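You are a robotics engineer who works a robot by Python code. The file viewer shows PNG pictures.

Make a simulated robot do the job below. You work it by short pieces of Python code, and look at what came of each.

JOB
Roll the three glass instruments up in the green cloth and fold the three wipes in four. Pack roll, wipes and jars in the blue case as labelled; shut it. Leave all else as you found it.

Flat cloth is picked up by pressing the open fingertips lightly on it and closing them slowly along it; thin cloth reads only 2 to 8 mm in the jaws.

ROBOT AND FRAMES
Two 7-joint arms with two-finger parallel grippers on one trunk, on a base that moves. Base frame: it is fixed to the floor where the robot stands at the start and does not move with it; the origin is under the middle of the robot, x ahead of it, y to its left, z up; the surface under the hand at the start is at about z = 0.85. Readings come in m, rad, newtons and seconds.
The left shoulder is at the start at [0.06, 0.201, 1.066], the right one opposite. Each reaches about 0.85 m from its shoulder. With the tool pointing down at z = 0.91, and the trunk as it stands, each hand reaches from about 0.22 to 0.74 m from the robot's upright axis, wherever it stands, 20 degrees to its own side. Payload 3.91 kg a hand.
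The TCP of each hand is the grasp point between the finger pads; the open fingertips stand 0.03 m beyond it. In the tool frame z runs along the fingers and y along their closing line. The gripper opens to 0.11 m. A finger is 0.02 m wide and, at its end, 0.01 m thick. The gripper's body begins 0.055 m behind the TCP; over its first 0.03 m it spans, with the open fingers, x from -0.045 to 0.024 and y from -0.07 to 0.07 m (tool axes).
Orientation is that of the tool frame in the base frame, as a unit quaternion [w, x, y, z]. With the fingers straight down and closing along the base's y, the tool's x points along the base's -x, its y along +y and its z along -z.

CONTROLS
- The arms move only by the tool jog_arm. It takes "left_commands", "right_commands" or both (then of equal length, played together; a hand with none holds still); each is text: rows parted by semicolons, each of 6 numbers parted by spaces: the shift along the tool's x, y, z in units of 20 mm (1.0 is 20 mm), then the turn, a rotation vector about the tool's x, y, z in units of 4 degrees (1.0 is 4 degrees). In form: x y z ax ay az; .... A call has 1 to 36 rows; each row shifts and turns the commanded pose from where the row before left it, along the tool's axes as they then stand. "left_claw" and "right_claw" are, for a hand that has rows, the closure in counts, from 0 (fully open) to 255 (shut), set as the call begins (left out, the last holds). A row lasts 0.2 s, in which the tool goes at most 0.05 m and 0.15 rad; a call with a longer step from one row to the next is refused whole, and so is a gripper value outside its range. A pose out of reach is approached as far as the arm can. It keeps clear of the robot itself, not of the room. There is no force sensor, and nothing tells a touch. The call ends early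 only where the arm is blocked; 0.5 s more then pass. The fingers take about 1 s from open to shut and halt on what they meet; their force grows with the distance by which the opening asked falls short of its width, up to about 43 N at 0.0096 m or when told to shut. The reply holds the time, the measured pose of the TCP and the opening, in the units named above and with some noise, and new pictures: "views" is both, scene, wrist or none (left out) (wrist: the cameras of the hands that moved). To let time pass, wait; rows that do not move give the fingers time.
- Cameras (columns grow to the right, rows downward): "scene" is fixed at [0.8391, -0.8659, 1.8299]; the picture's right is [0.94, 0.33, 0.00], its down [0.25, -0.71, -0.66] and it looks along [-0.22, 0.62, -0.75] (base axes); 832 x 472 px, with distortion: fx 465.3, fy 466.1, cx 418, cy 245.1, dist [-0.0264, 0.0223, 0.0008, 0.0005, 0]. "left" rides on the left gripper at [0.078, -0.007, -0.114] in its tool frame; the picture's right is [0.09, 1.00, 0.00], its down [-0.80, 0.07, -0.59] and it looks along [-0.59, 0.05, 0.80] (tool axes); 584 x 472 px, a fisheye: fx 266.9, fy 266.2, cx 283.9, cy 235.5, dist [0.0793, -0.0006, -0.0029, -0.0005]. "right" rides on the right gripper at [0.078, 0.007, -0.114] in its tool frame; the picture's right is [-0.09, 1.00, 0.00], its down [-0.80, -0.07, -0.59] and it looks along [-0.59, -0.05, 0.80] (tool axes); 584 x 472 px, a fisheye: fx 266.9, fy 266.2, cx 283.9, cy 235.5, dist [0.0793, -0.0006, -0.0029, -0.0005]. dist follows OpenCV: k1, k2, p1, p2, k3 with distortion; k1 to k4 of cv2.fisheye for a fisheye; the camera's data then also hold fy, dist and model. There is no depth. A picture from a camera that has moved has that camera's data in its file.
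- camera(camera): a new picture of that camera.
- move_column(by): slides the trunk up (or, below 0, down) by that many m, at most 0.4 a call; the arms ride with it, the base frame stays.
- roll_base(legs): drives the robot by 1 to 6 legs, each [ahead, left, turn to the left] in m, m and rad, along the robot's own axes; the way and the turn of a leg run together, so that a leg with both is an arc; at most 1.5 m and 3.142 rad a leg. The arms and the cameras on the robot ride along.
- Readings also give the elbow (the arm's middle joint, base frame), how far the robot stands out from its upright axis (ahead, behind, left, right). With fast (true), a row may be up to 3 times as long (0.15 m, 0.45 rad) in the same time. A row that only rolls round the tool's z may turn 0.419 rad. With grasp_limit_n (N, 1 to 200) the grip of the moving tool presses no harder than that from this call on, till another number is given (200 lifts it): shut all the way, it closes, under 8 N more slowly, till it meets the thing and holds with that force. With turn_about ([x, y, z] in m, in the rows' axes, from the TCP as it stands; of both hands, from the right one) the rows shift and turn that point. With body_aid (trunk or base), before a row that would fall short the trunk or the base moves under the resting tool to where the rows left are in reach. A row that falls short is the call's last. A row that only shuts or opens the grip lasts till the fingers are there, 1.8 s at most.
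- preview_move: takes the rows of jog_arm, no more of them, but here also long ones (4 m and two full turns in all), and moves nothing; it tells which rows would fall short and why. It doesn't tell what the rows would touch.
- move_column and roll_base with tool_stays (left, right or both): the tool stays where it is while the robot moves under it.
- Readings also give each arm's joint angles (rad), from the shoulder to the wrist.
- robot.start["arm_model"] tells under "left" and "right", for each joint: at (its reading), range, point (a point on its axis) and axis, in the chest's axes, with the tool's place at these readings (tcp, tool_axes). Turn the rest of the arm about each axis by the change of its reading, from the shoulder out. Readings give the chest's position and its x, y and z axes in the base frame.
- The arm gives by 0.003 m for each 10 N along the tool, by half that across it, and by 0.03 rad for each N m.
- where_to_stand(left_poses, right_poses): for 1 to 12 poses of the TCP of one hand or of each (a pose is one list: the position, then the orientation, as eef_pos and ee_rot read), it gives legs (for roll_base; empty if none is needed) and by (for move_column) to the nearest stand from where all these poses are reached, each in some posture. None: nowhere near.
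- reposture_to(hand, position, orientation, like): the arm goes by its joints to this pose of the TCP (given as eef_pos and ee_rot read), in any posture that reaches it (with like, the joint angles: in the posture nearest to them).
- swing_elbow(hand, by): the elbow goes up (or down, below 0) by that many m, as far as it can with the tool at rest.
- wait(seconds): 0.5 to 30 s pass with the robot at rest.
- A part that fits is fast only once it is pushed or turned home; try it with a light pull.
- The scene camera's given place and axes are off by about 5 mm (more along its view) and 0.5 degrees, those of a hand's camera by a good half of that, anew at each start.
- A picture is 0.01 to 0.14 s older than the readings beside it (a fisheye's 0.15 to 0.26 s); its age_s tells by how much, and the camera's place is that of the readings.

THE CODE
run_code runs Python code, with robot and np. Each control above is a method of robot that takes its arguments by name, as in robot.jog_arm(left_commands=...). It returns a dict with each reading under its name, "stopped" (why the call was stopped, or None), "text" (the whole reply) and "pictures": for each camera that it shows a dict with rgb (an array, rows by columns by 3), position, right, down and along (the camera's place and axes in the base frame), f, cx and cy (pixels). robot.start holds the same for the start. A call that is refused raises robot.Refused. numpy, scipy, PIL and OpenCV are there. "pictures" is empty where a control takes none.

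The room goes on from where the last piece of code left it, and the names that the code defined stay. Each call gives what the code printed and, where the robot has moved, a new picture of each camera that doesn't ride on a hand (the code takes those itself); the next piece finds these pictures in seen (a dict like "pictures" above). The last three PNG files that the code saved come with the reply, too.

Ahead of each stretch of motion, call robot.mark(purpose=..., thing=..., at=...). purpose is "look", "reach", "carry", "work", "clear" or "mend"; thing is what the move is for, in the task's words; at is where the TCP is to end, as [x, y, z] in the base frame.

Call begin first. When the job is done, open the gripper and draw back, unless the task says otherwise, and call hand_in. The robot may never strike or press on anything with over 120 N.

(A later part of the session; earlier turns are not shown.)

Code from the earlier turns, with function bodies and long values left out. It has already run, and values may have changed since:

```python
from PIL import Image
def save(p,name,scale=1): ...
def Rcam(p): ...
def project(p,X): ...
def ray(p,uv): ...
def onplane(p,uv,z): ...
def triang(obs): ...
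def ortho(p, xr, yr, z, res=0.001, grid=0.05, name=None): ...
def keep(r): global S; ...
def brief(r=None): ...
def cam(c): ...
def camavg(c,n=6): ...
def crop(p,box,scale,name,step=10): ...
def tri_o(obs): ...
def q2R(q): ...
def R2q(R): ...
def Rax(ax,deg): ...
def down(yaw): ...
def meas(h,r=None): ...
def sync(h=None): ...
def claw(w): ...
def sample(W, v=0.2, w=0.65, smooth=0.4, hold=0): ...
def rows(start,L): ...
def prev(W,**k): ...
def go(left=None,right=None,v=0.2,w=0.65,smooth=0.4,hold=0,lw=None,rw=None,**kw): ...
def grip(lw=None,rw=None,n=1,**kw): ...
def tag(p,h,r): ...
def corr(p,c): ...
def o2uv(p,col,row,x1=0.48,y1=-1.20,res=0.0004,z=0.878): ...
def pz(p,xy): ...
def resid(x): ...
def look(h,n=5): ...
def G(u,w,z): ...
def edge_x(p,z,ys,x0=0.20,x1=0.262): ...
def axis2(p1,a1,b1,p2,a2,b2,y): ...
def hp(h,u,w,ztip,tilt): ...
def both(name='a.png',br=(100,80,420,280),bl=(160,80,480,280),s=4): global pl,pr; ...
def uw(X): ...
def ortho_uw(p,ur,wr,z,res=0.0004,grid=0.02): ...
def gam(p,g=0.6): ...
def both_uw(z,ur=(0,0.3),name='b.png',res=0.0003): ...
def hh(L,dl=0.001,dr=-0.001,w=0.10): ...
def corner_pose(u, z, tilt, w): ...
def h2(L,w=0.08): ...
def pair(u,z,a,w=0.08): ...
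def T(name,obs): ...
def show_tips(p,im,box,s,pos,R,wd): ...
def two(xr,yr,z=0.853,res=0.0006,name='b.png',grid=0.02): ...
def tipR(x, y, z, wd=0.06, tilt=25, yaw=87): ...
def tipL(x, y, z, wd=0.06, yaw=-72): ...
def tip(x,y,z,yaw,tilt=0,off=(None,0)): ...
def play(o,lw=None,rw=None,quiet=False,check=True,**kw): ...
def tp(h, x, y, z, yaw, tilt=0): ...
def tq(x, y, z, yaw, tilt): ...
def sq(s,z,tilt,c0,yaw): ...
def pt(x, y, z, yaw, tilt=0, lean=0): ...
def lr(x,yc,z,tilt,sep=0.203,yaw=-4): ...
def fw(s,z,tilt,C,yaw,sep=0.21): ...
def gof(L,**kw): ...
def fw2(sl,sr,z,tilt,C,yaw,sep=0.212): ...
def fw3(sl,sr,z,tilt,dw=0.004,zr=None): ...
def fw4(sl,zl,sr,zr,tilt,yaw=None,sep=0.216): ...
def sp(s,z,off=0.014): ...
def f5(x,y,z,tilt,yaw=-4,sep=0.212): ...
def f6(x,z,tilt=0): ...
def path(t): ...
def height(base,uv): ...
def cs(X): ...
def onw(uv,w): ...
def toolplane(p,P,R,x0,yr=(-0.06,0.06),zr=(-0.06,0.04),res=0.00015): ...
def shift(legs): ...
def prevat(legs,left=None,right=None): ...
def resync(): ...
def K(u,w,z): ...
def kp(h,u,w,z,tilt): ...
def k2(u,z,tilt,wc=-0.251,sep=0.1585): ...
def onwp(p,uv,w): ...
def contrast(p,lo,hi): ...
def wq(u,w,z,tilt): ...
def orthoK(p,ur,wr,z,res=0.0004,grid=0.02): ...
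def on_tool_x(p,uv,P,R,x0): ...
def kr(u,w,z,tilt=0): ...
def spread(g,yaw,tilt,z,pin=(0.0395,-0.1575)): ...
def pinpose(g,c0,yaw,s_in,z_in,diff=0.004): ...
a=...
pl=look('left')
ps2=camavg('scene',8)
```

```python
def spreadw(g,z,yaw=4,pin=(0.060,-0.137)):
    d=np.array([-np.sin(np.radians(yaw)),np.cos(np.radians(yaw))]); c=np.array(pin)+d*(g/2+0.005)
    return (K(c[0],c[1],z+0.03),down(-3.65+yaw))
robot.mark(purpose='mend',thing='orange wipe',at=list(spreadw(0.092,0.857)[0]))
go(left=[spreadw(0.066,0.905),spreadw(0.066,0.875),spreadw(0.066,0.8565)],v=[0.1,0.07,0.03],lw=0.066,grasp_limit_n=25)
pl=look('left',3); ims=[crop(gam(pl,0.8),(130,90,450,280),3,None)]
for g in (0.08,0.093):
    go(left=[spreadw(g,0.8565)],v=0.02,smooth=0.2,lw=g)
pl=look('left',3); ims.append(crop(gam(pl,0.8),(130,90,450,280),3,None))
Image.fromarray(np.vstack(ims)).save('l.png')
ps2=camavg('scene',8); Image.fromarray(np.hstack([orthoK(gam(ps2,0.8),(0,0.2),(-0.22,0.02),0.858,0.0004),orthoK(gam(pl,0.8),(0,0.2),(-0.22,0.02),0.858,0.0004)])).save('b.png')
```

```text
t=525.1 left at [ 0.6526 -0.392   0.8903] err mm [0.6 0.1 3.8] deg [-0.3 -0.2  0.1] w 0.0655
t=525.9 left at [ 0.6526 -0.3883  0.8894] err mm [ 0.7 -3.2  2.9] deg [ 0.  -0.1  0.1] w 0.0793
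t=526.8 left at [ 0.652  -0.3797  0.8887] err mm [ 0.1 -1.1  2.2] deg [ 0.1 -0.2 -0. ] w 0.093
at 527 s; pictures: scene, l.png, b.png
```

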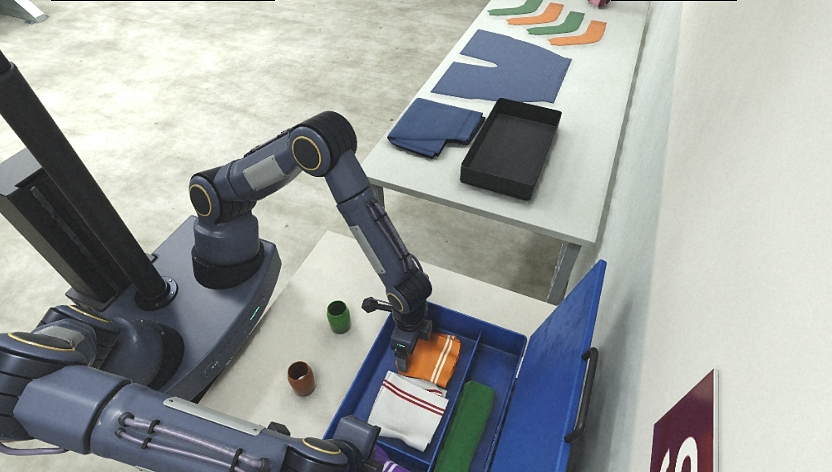

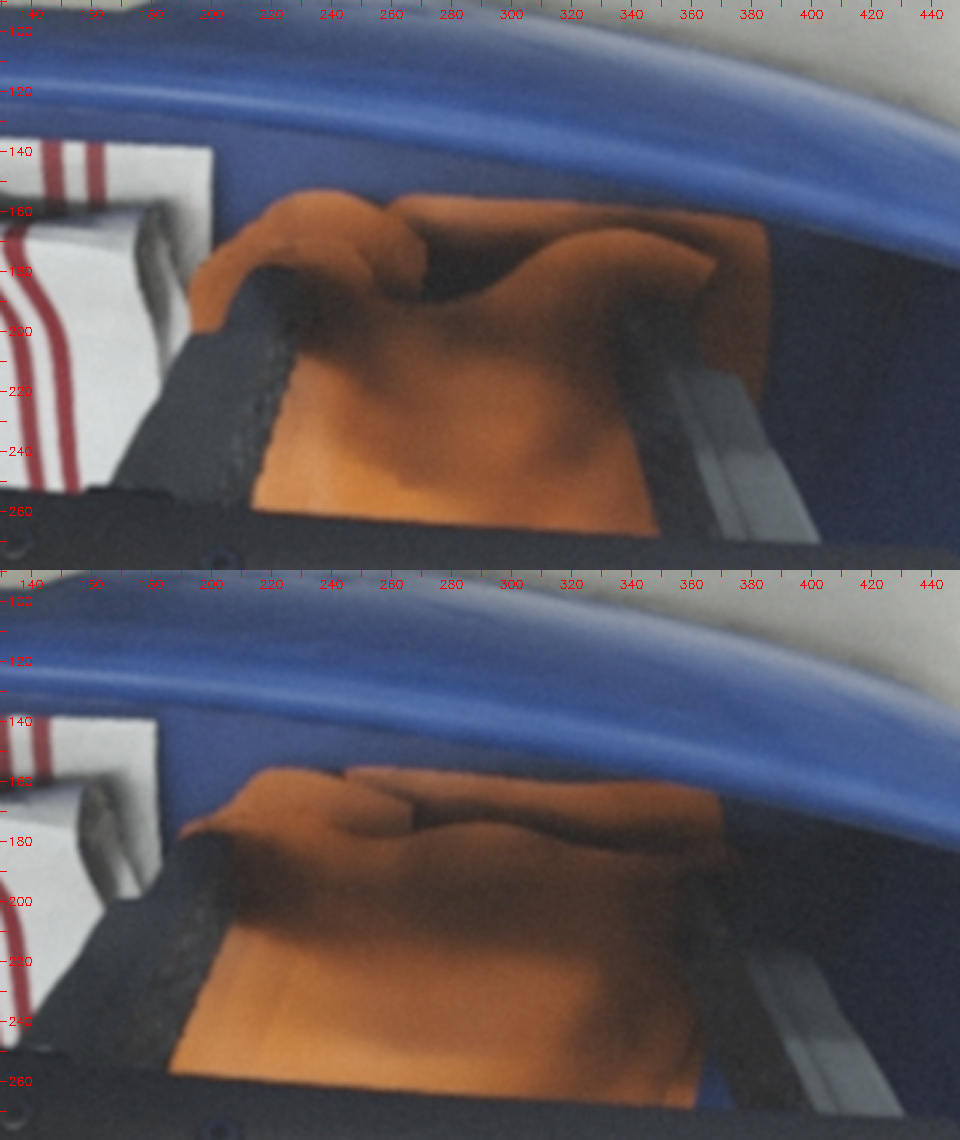

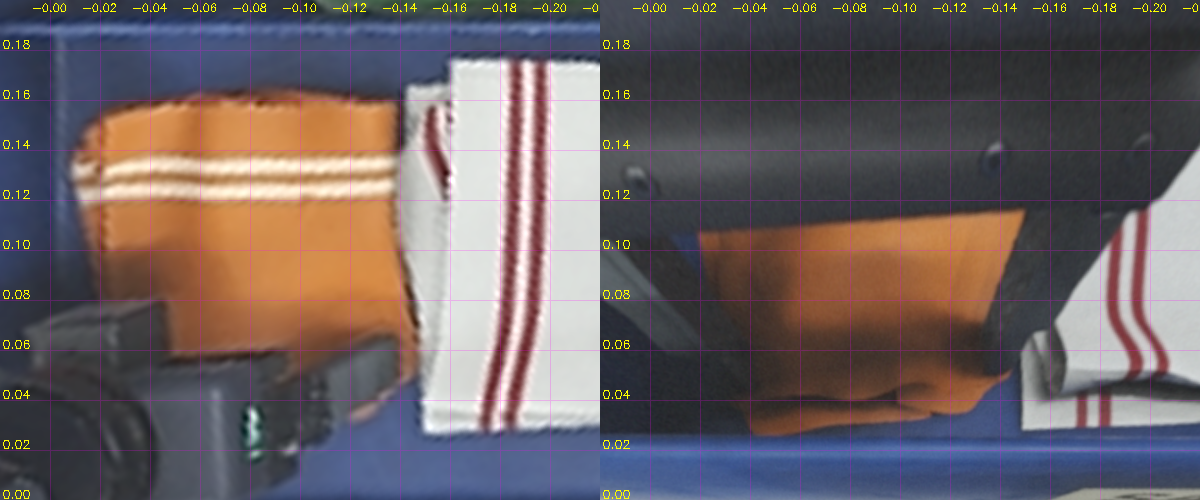

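```python
robot.mark(purpose='clear',thing='orange wipe',at=[0.53,-0.31,1.04])
go(left=[spreadw(0.093,0.885),spreadw(0.093,0.975)],v=[0.05,0.12],quiet=True)
pl=look('left'); crop(gam(pl,0.8),(90,60,420,260),4,'l.png')
go(left=[((0.53,-0.30,1.05),down(-10))],v=0.15,quiet=True)
ps2=camavg('scene',8); Image.fromarray(np.hstack([orthoK(gam(ps2,0.8),(0,0.2),(-0.32,0.02),0.86,0.0005),orthoK(gam(pl,0.8),(0,0.2),(-0.32,0.02),0.86,0.0005)])).save('b.png')
crop(gam(ps2,0.8),(355,310,475,460),7,'c0.png');
```

```text
at 531 s; pictures: scene, l.png, b.png, c0.png
```

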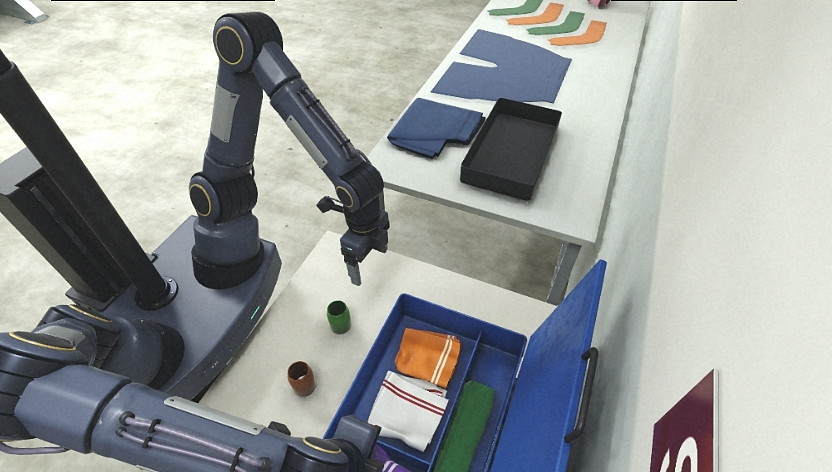

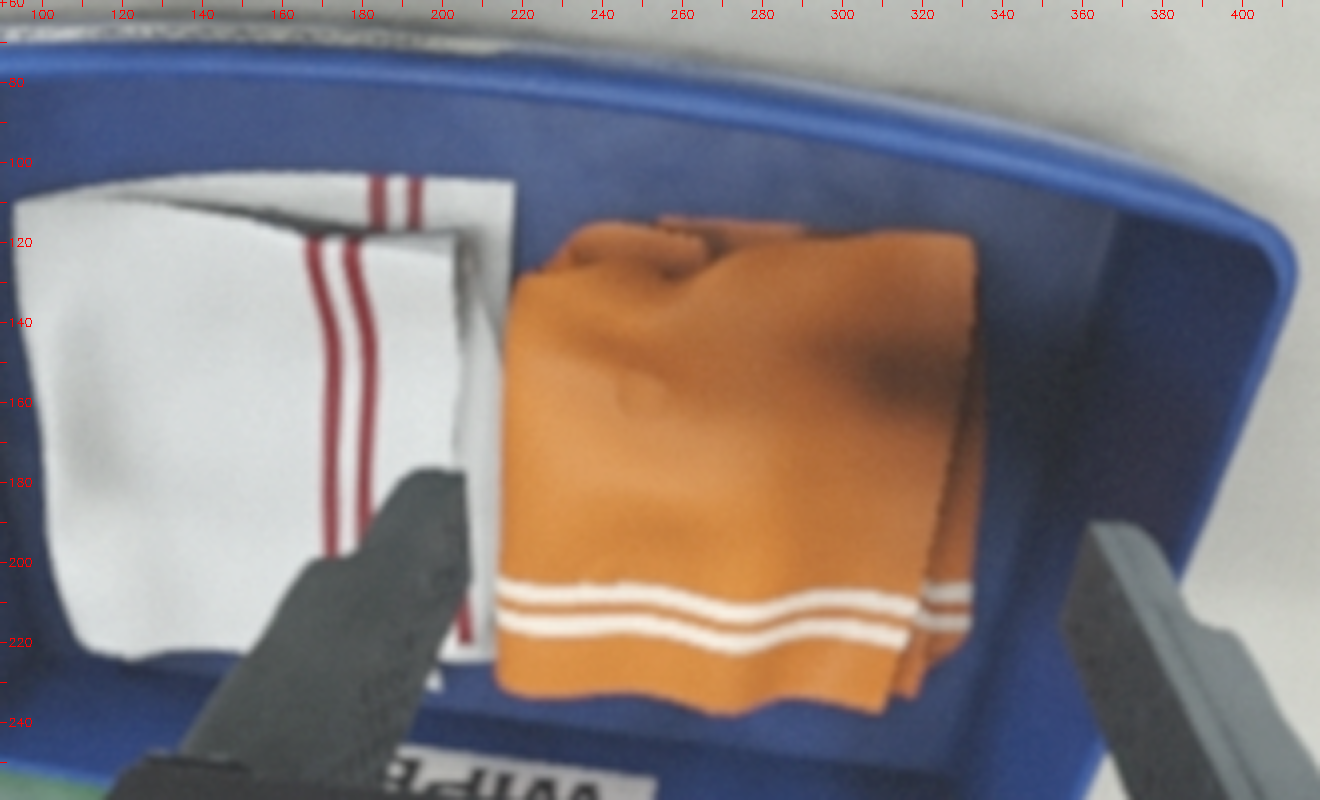

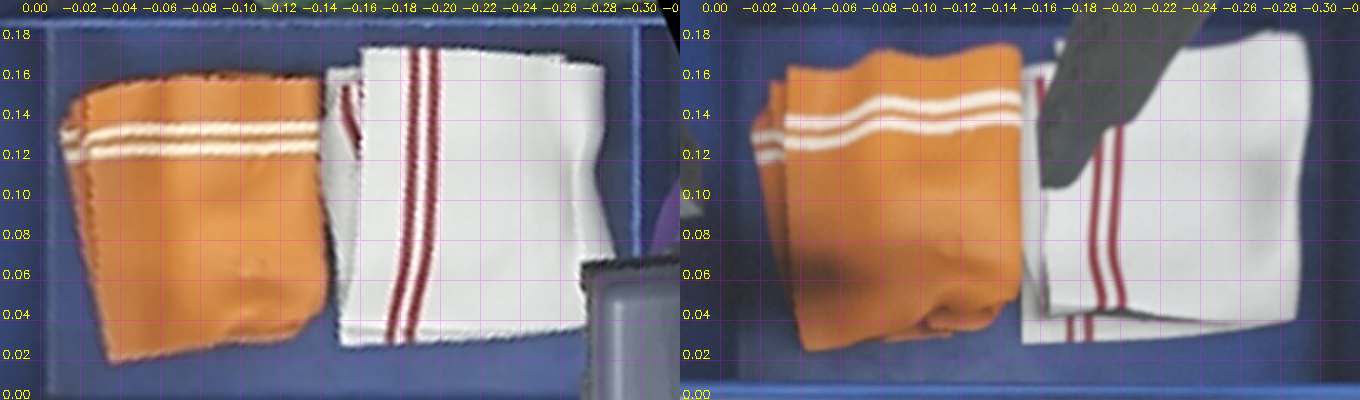

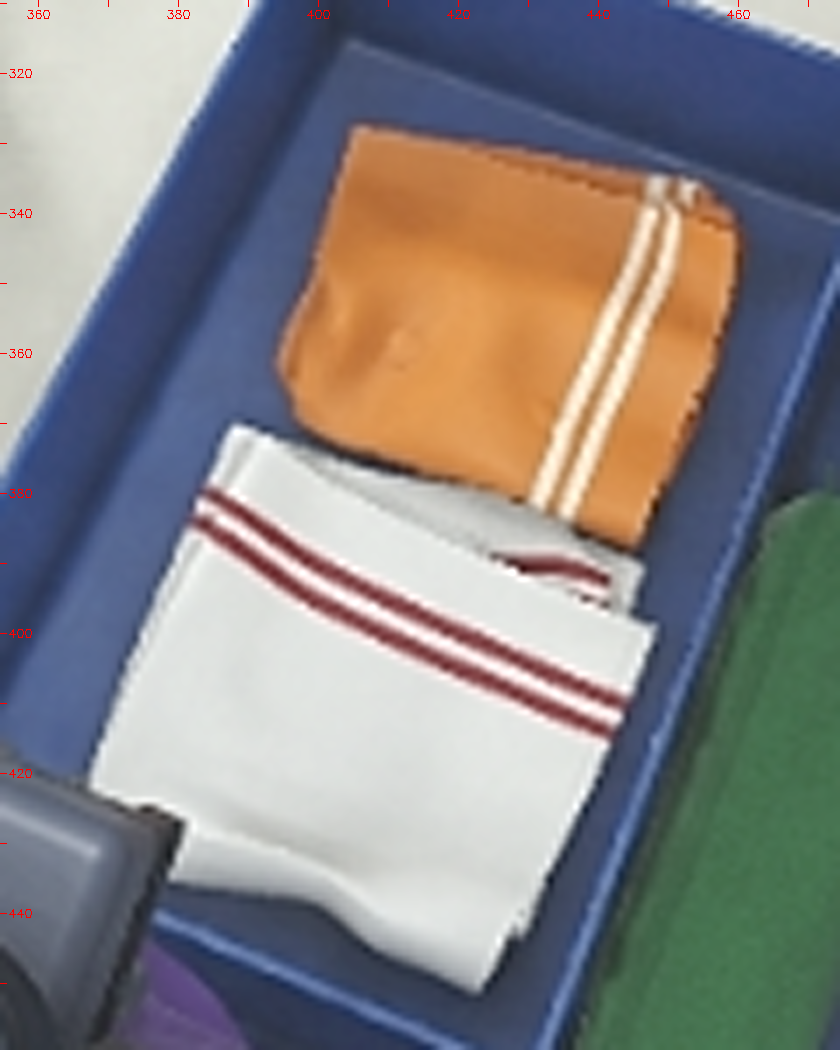

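```python
robot.mark(purpose='carry',thing='purple wipe',at=list(wq(0.10,-0.25,0.90,-20)[0]))
go(right=[wq(0.10,-0.22,1.07,-28),wq(0.10,-0.12,1.045,-32)],left=[((0.49,-0.27,1.05),down(-10)),((0.46,-0.26,1.05),down(-10))],v=0.1,hold=2)
pr=look('right',8); pl=look('left',5); crop(gam(pr,0.6),(190,50,350,280),4,'r.png'); save(gam(pl,0.7),'l.png',1.4)
ps2=camavg('scene',10); crop(gam(ps2,0.6),(370,300,470,400),9,'c0.png');
```

```text
t=535.7 left at [ 0.4597 -0.2576  1.0497] err mm [-0.3  2.4 -0.3] deg [-0.  -0.1  0. ] w 0.0932
t=535.7 right at [ 0.6922 -0.4314  1.07  ] err mm [ 0.   0.2 -0.4] deg [-0.1  0.   0.2] w 0.0037
at 536 s; pictures: scene, r.png, l.png, c0.png
```

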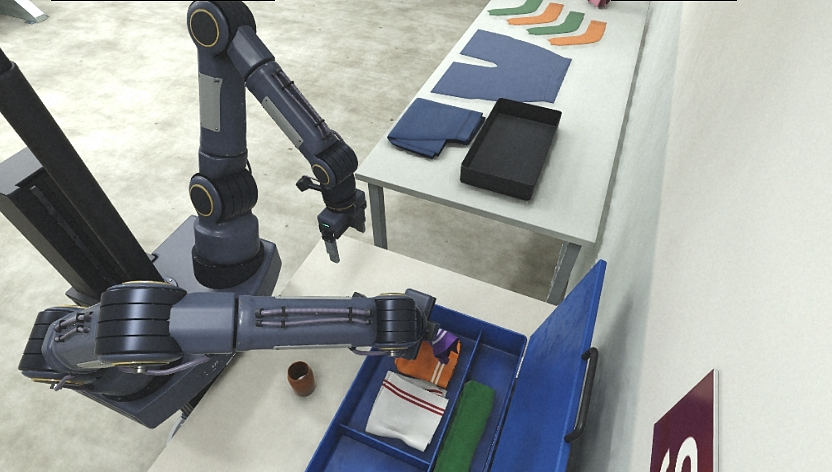

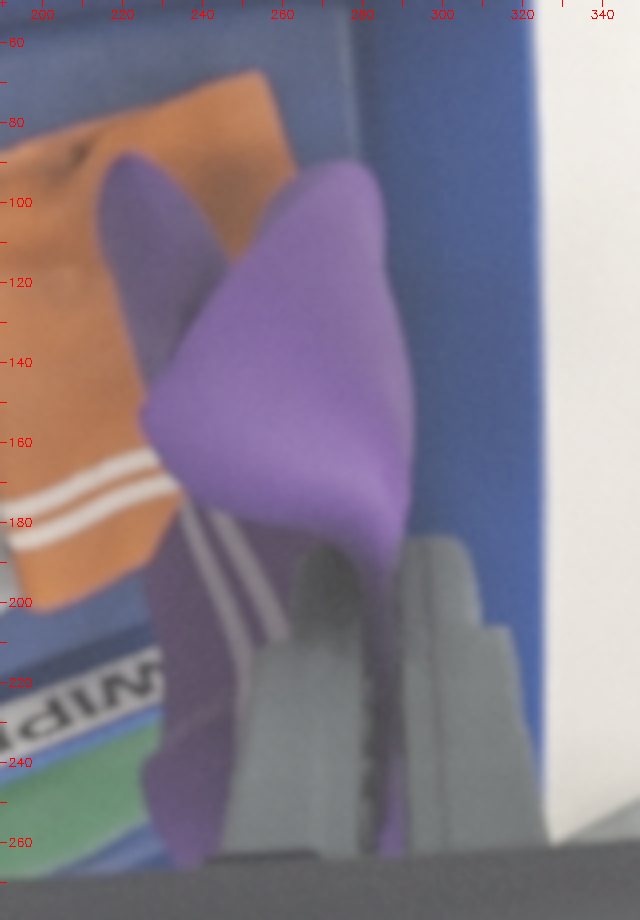

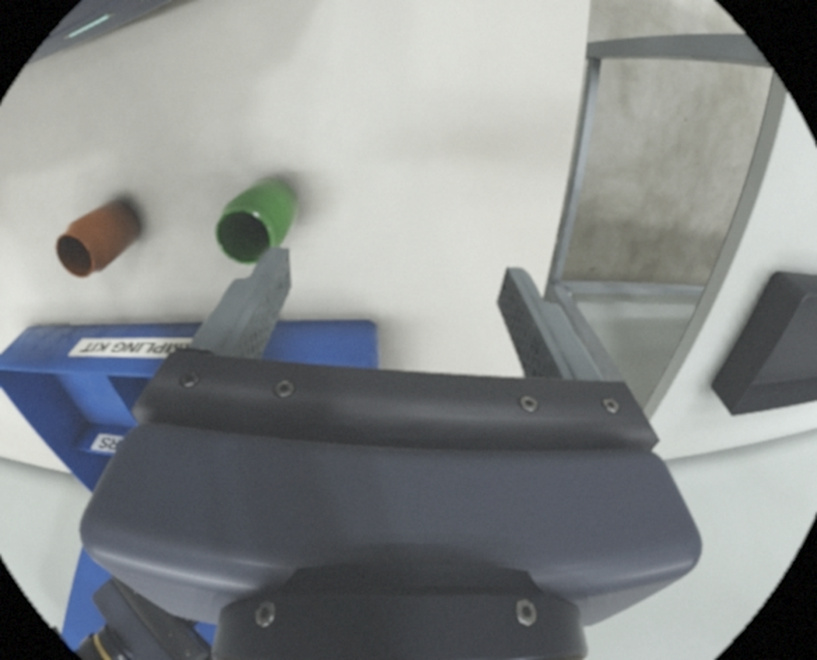

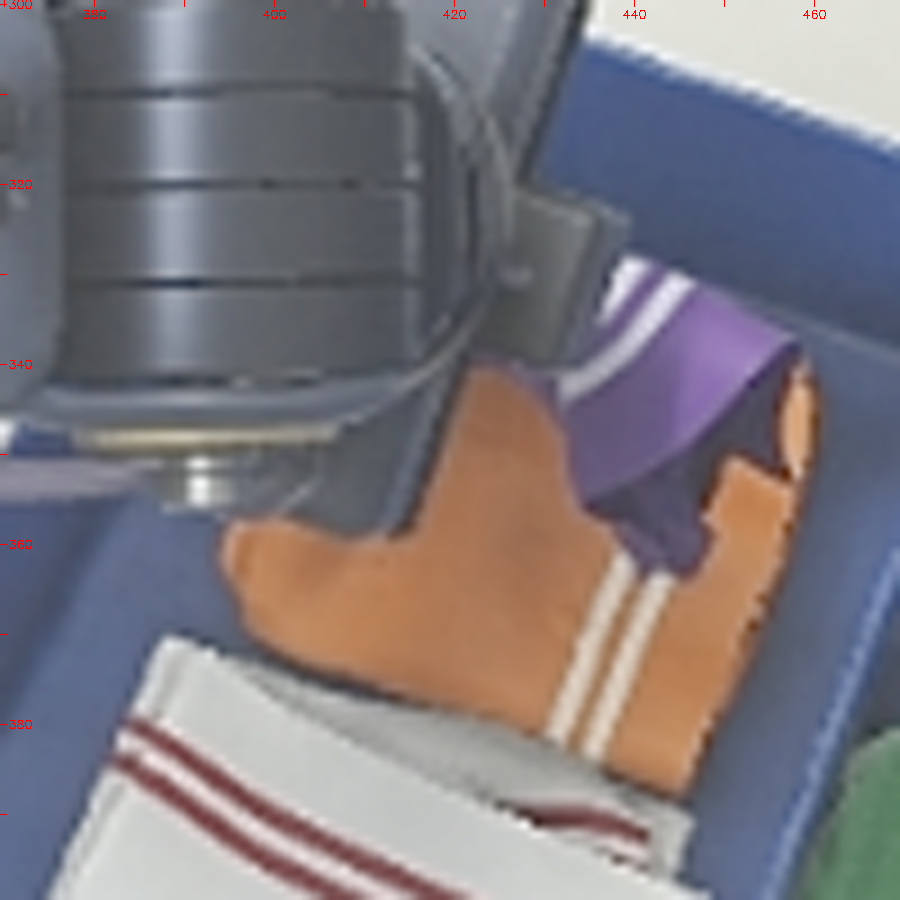

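```python
go(right=[wq(0.10,-0.19,1.05,0),wq(0.10,-0.255,1.03,28)],v=0.08,w=0.55,hold=2)
pr=look('right',8); save(gam(pr,0.6),'r.png',1.6)
ps2=camavg('scene',10); crop(gam(ps2,0.6),(350,350,460,460),8,'c0.png');
```

```text
t=538.8 right at [ 0.6858 -0.5361  1.0561] err mm [ 0.3  0.3 -0.4] deg [-0.3  0.2  0.1] w 0.0035
at 539 s; pictures: scene, r.png, c0.png
```

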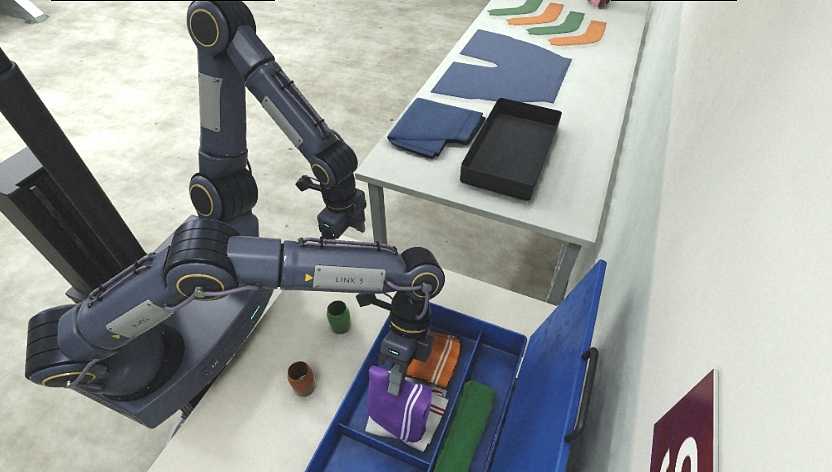

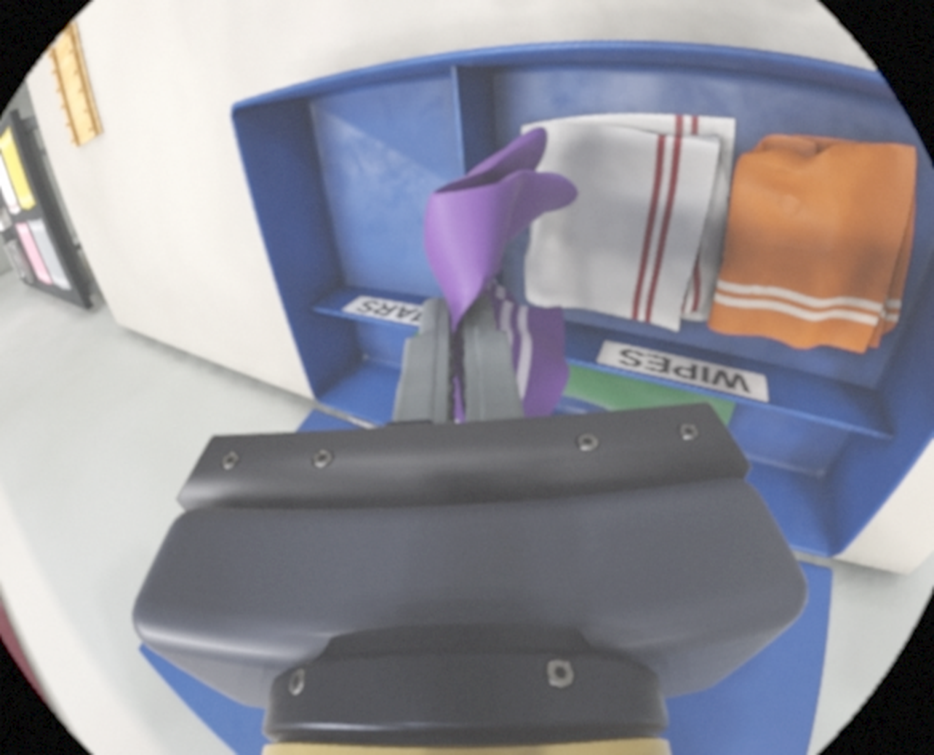

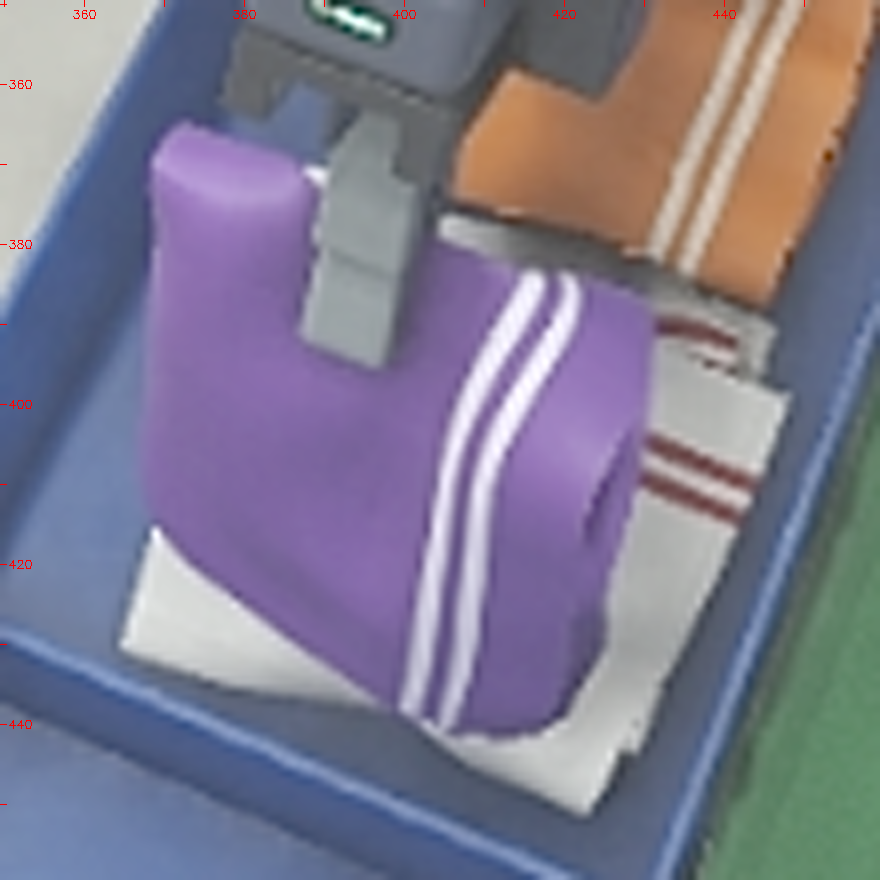

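```python
go(right=[wq(0.102,-0.272,1.015,2)],v=0.06,w=0.45,hold=2)
pr=look('right',8); save(gam(pr,0.6),'r.png',1.6)
ps2=camavg('scene',10); crop(gam(ps2,0.6),(350,360,460,470),8,'c0.png');
```

```text
t=541.3 right at [ 0.6856 -0.5664  1.045 ] err mm [0.  0.1 0. ] deg [-0.1  0.2  0.1] w 0.0035
at 542 s; pictures: scene, r.png, c0.png
```

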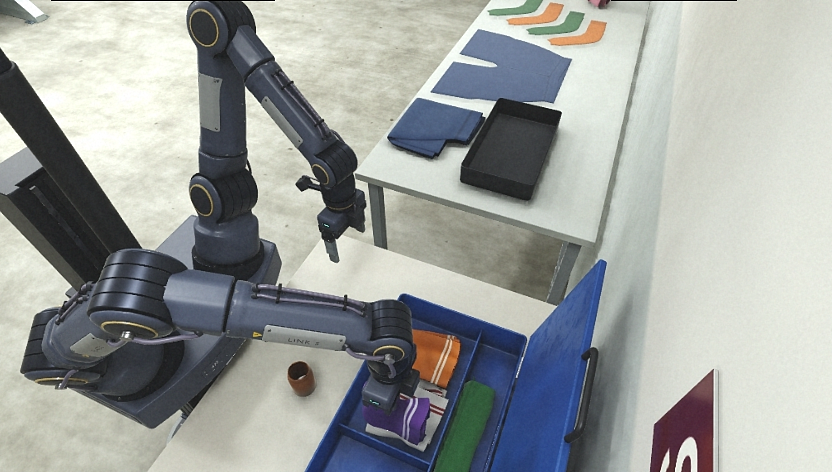

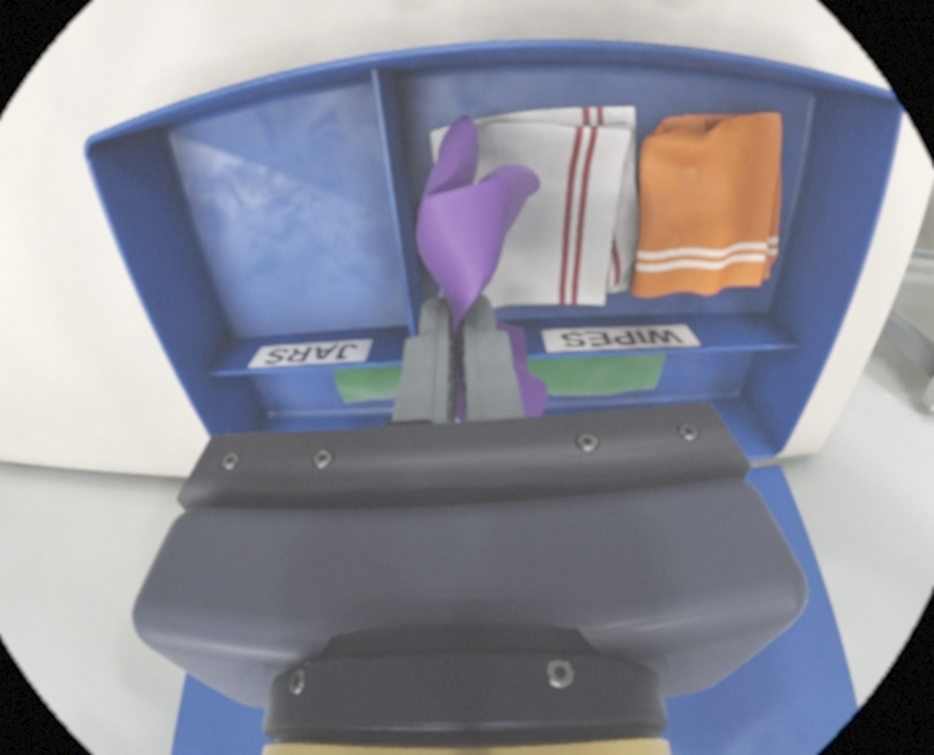

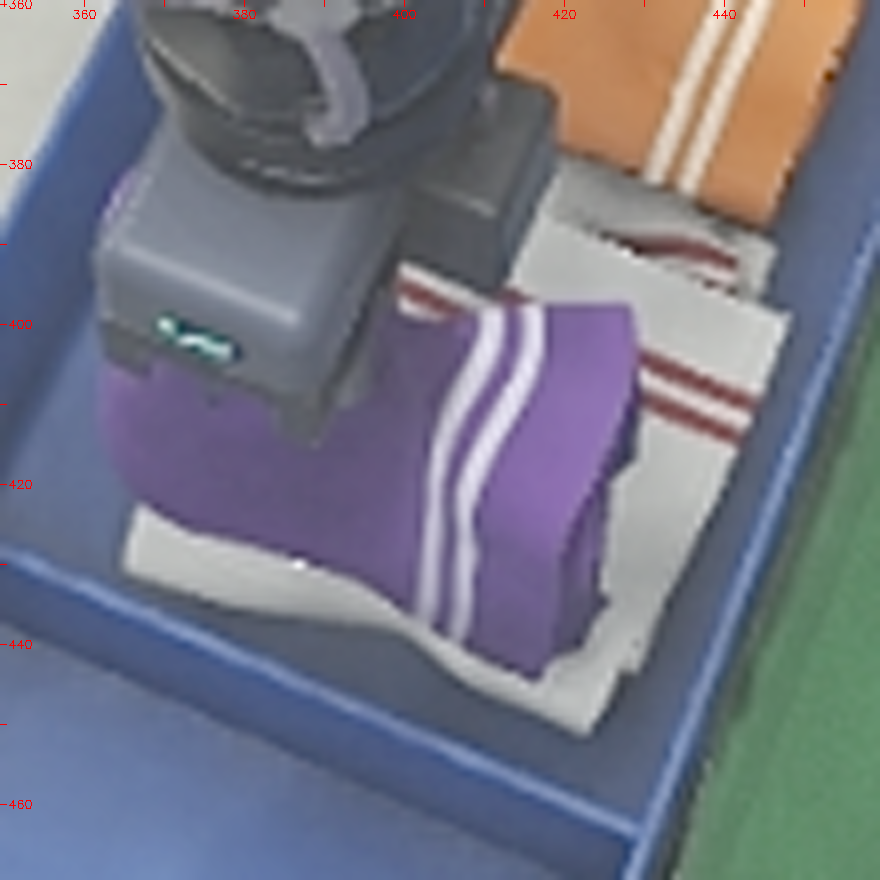

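```python
for w in (-0.265,-0.275,-0.285): print(w,onwp(ps2,(403,437.5),w),onwp(ps2,(416.5,444),w),onwp(ps2,(367,422),w),onwp(ps2,(386,429),w))
print('near corner',triang([(ps2,(367,422)),(pr,(464/1.6,118/1.6))]))
X,e=triang([(ps2,(432.5,383)),(pr,(637/1.6,261/1.6))]); print('orange stripe at spine',cs(X),e)
X,e=triang([(ps2,(442,413)),(pr,(568/1.6,303/1.6))]); print('white stripe far',cs(X),e)
```

```text
-0.265 [ 0.1154 -0.265   0.8359] [ 0.146  -0.265   0.8321] [ 0.031  -0.265   0.8342] [ 0.0765 -0.265   0.8426]
-0.275 [ 0.1208 -0.275   0.8696] [ 0.1504 -0.275   0.8659] [ 0.0393 -0.275   0.868 ] [ 0.0832 -0.275   0.8761]
-0.285 [ 0.1262 -0.285   0.9033] [ 0.1547 -0.285   0.8998] [ 0.0475 -0.285   0.9017] [ 0.0899 -0.285   0.9095]
near corner (array([ 0.61855079, -0.55936289,  0.84708706]), [array([ 0.3, -0.2]), array([-0.7, -0.4])])
orange stripe at spine [[ 0.134  -0.1503  0.8805]] [array([-0.4,  0.6]), array([1.2, 0.4])]
white stripe far [[ 0.1744 -0.1962  0.8634]] [array([-0.3,  0.4]), array([0.7, 0.4])]
at 542 s; pictures: none, as the robot has not moved
```

```python
robot.mark(purpose='carry',thing='purple wipe',at=list(wq(0.10,-0.172,0.90,-25)[0]))
go(right=[wq(0.10,-0.24,1.028,2),wq(0.10,-0.06,1.025,2),wq(0.10,-0.047,1.0,2),wq(0.10,-0.07,0.992,0),wq(0.10,-0.10,0.985,-3),wq(0.10,-0.126,0.971,-7)],v=[0.06,0.1,0.05,0.04,0.04,0.04])
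pr=look('right',8); save(gam(pr,0.6),'r.png',1.6)
ps2=camavg('scene',10); crop(gam(ps2,0.6),(375,305,485,415),8,'c0.png');
```

```text
t=547.7 right at [ 0.6929 -0.4252  1.    ] err mm [ 0.3  0.1 -0.8] deg [-0.3  0.1  0.1] w 0.0035
at 548 s; pictures: scene, r.png, c0.png
```

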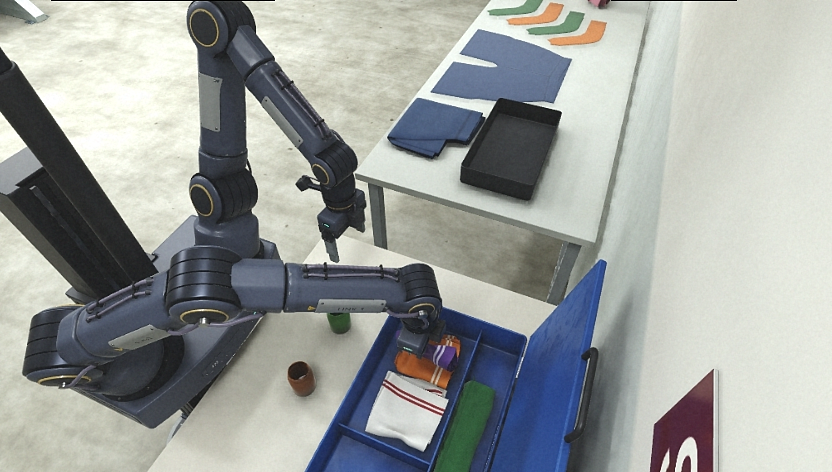

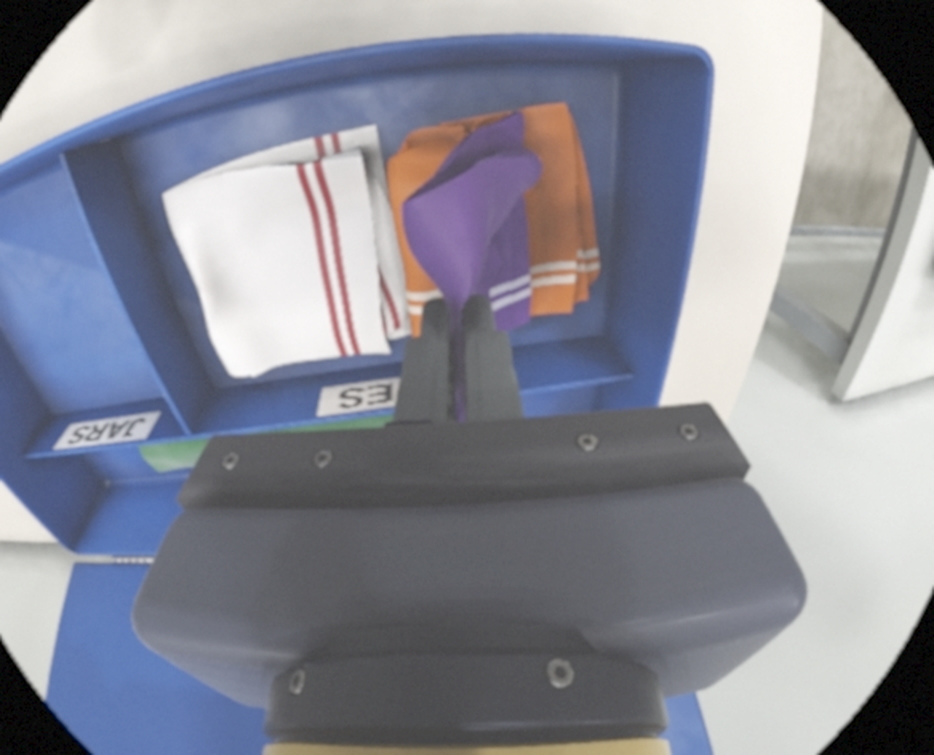

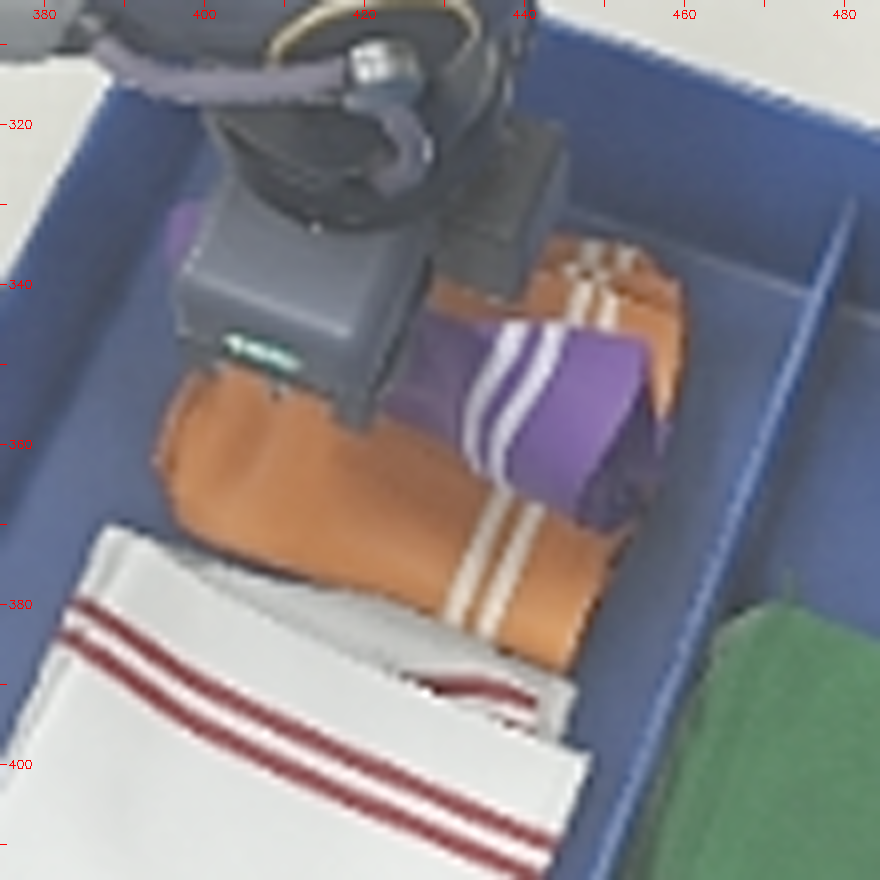

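```python
go(right=[wq(0.10,-0.155,0.946,-14),wq(0.10,-0.175,0.918,-22),wq(0.10,-0.181,0.898,-26)],v=0.04,w=0.4)
pr=look('right',8); save(gam(pr,0.6),'r.png',1.6)
ps2=camavg('scene',10); crop(gam(ps2,0.6),(375,315,485,425),8,'c0.png');
```

```text
t=551.0 right at [ 0.6883 -0.4901  0.9232] err mm [-0.2 -0.4 -1.8] deg [0.1 0.1 0. ] w 0.0035
at 551 s; pictures: scene, r.png, c0.png
```

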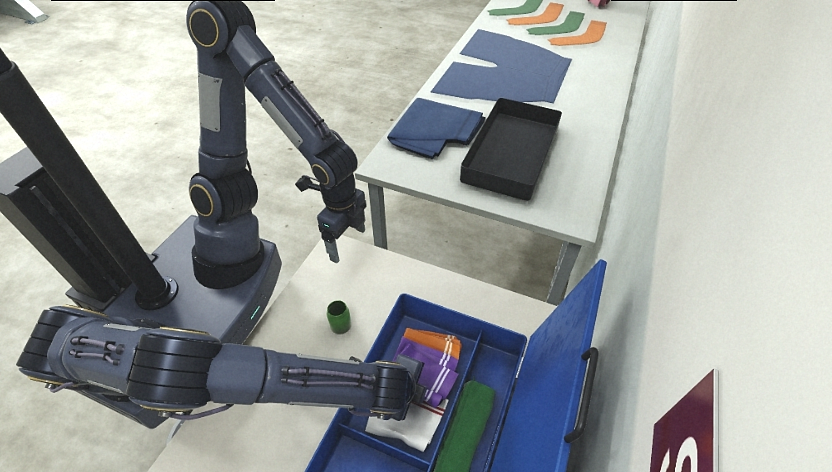

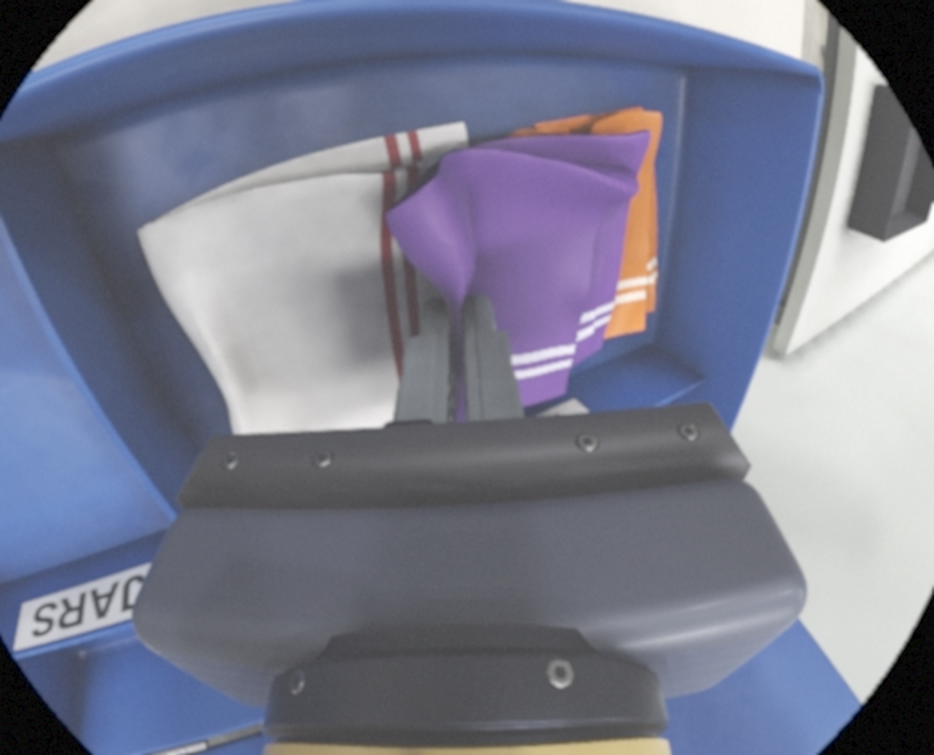

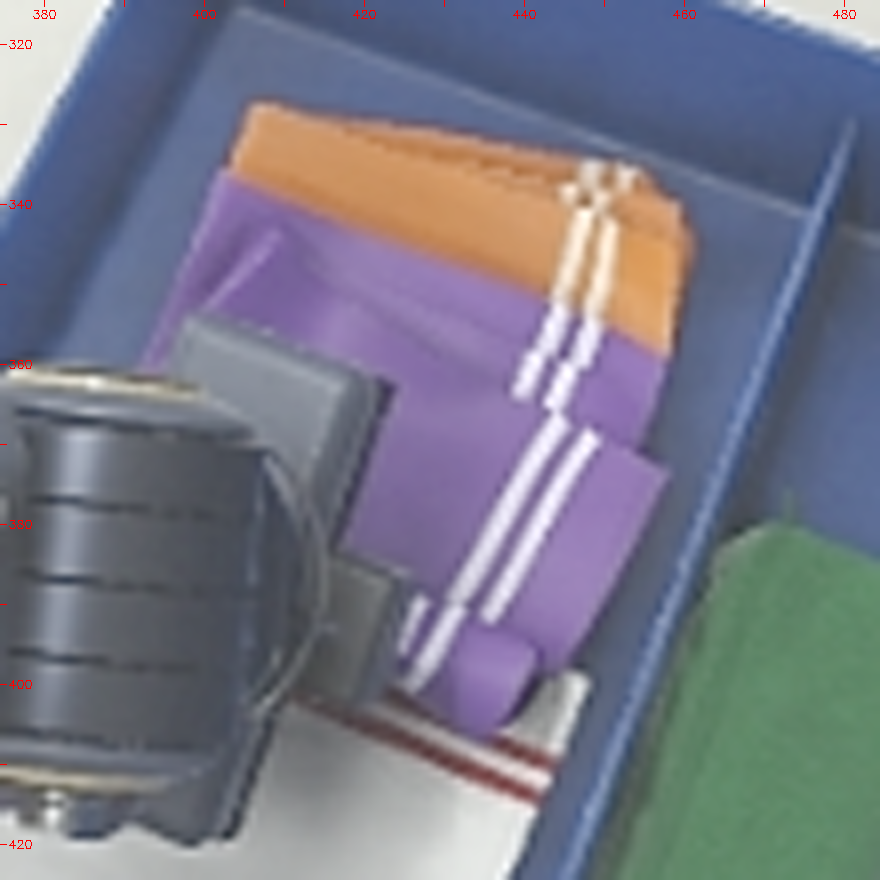

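```python
a=orthoK(gam(ps2,0.6),(0,0.2),(-0.24,0.0),0.88,0.0004)
go(right=[wq(0.099,-0.172,0.894,-30),wq(0.097,-0.158,0.894,-34)],v=0.025,w=0.3)
pr=look('right',8); save(gam(pr,0.6),'r.png',1.6)
ps2=camavg('scene',10); Image.fromarray(np.hstack([a,orthoK(gam(ps2,0.6),(0,0.2),(-0.24,0.0),0.88,0.0004)])).save('b.png')
```

```text
t=552.8 right at [ 0.6859 -0.4702  0.9168] err mm [-0.8 -0.  -2.1] deg [0.1 0.  0.1] w 0.0035
at 553 s; pictures: scene, r.png, b.png
```

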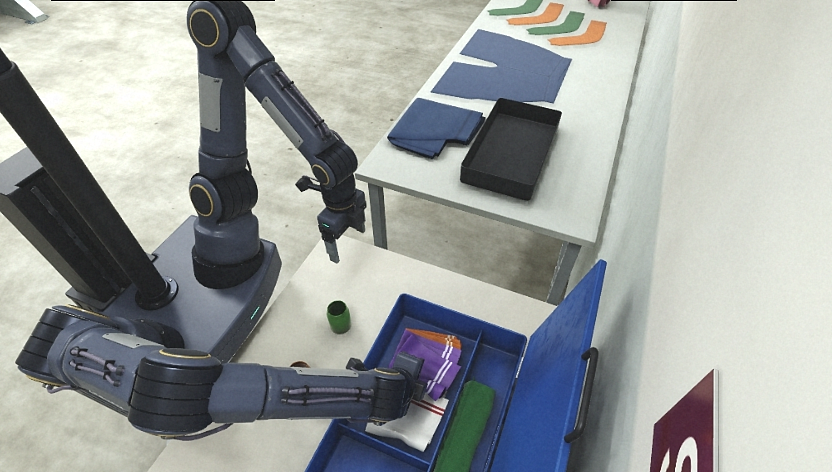

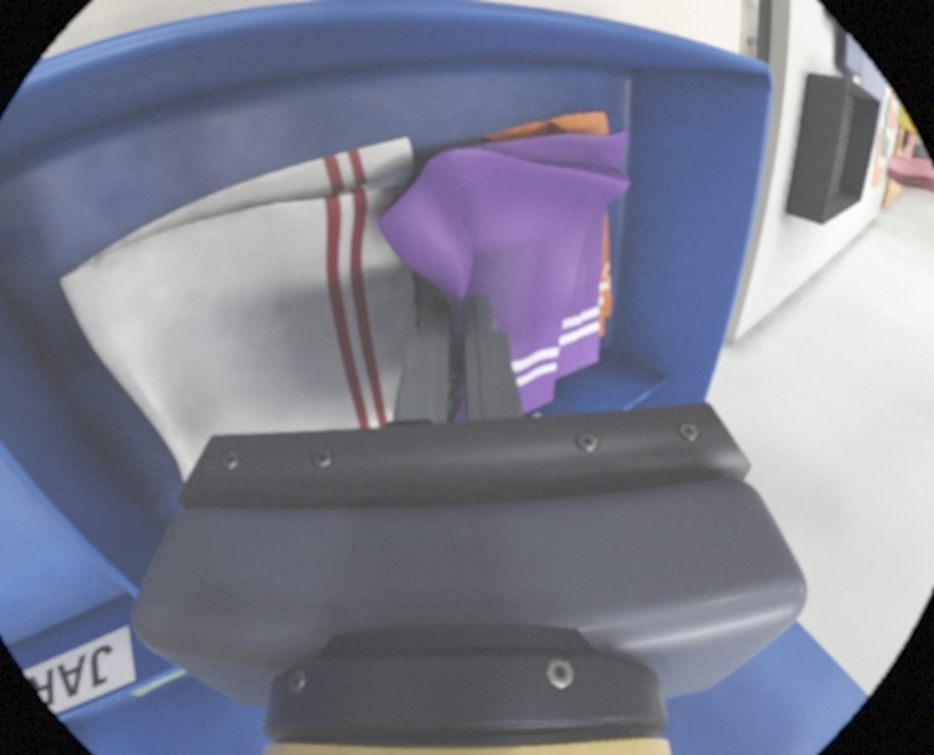

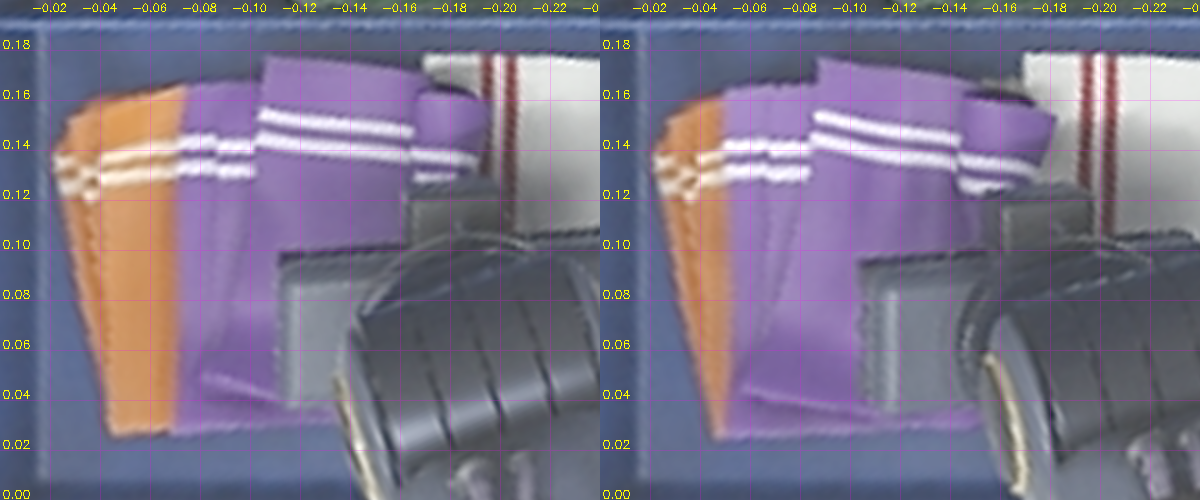

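```python
brief()
pr=look('right',3)
save(pr,'r.png',2)
ps2=camavg('scene',3)
save(ps2,'s.png',2)
```

```text
stopped None | clock 552.8 | left_eef_pos [0.4591, -0.2578, 1.0493] | left_ee_rot [0.001, 0.087, 0.996, 0.001] | left_gripper_width 0.0932 | right_eef_pos [0.6859, -0.4702, 0.9168] | right_ee_rot [0.009, 0.03, 0.956, 0.293] | right_gripper_width 0.0035 | robot x, y, heading [0.118, -0.4909, -0.062] | trunk travel left (down, up) [-0.579, 0.011] |
at 553 s; pictures: r.png, s.png
```

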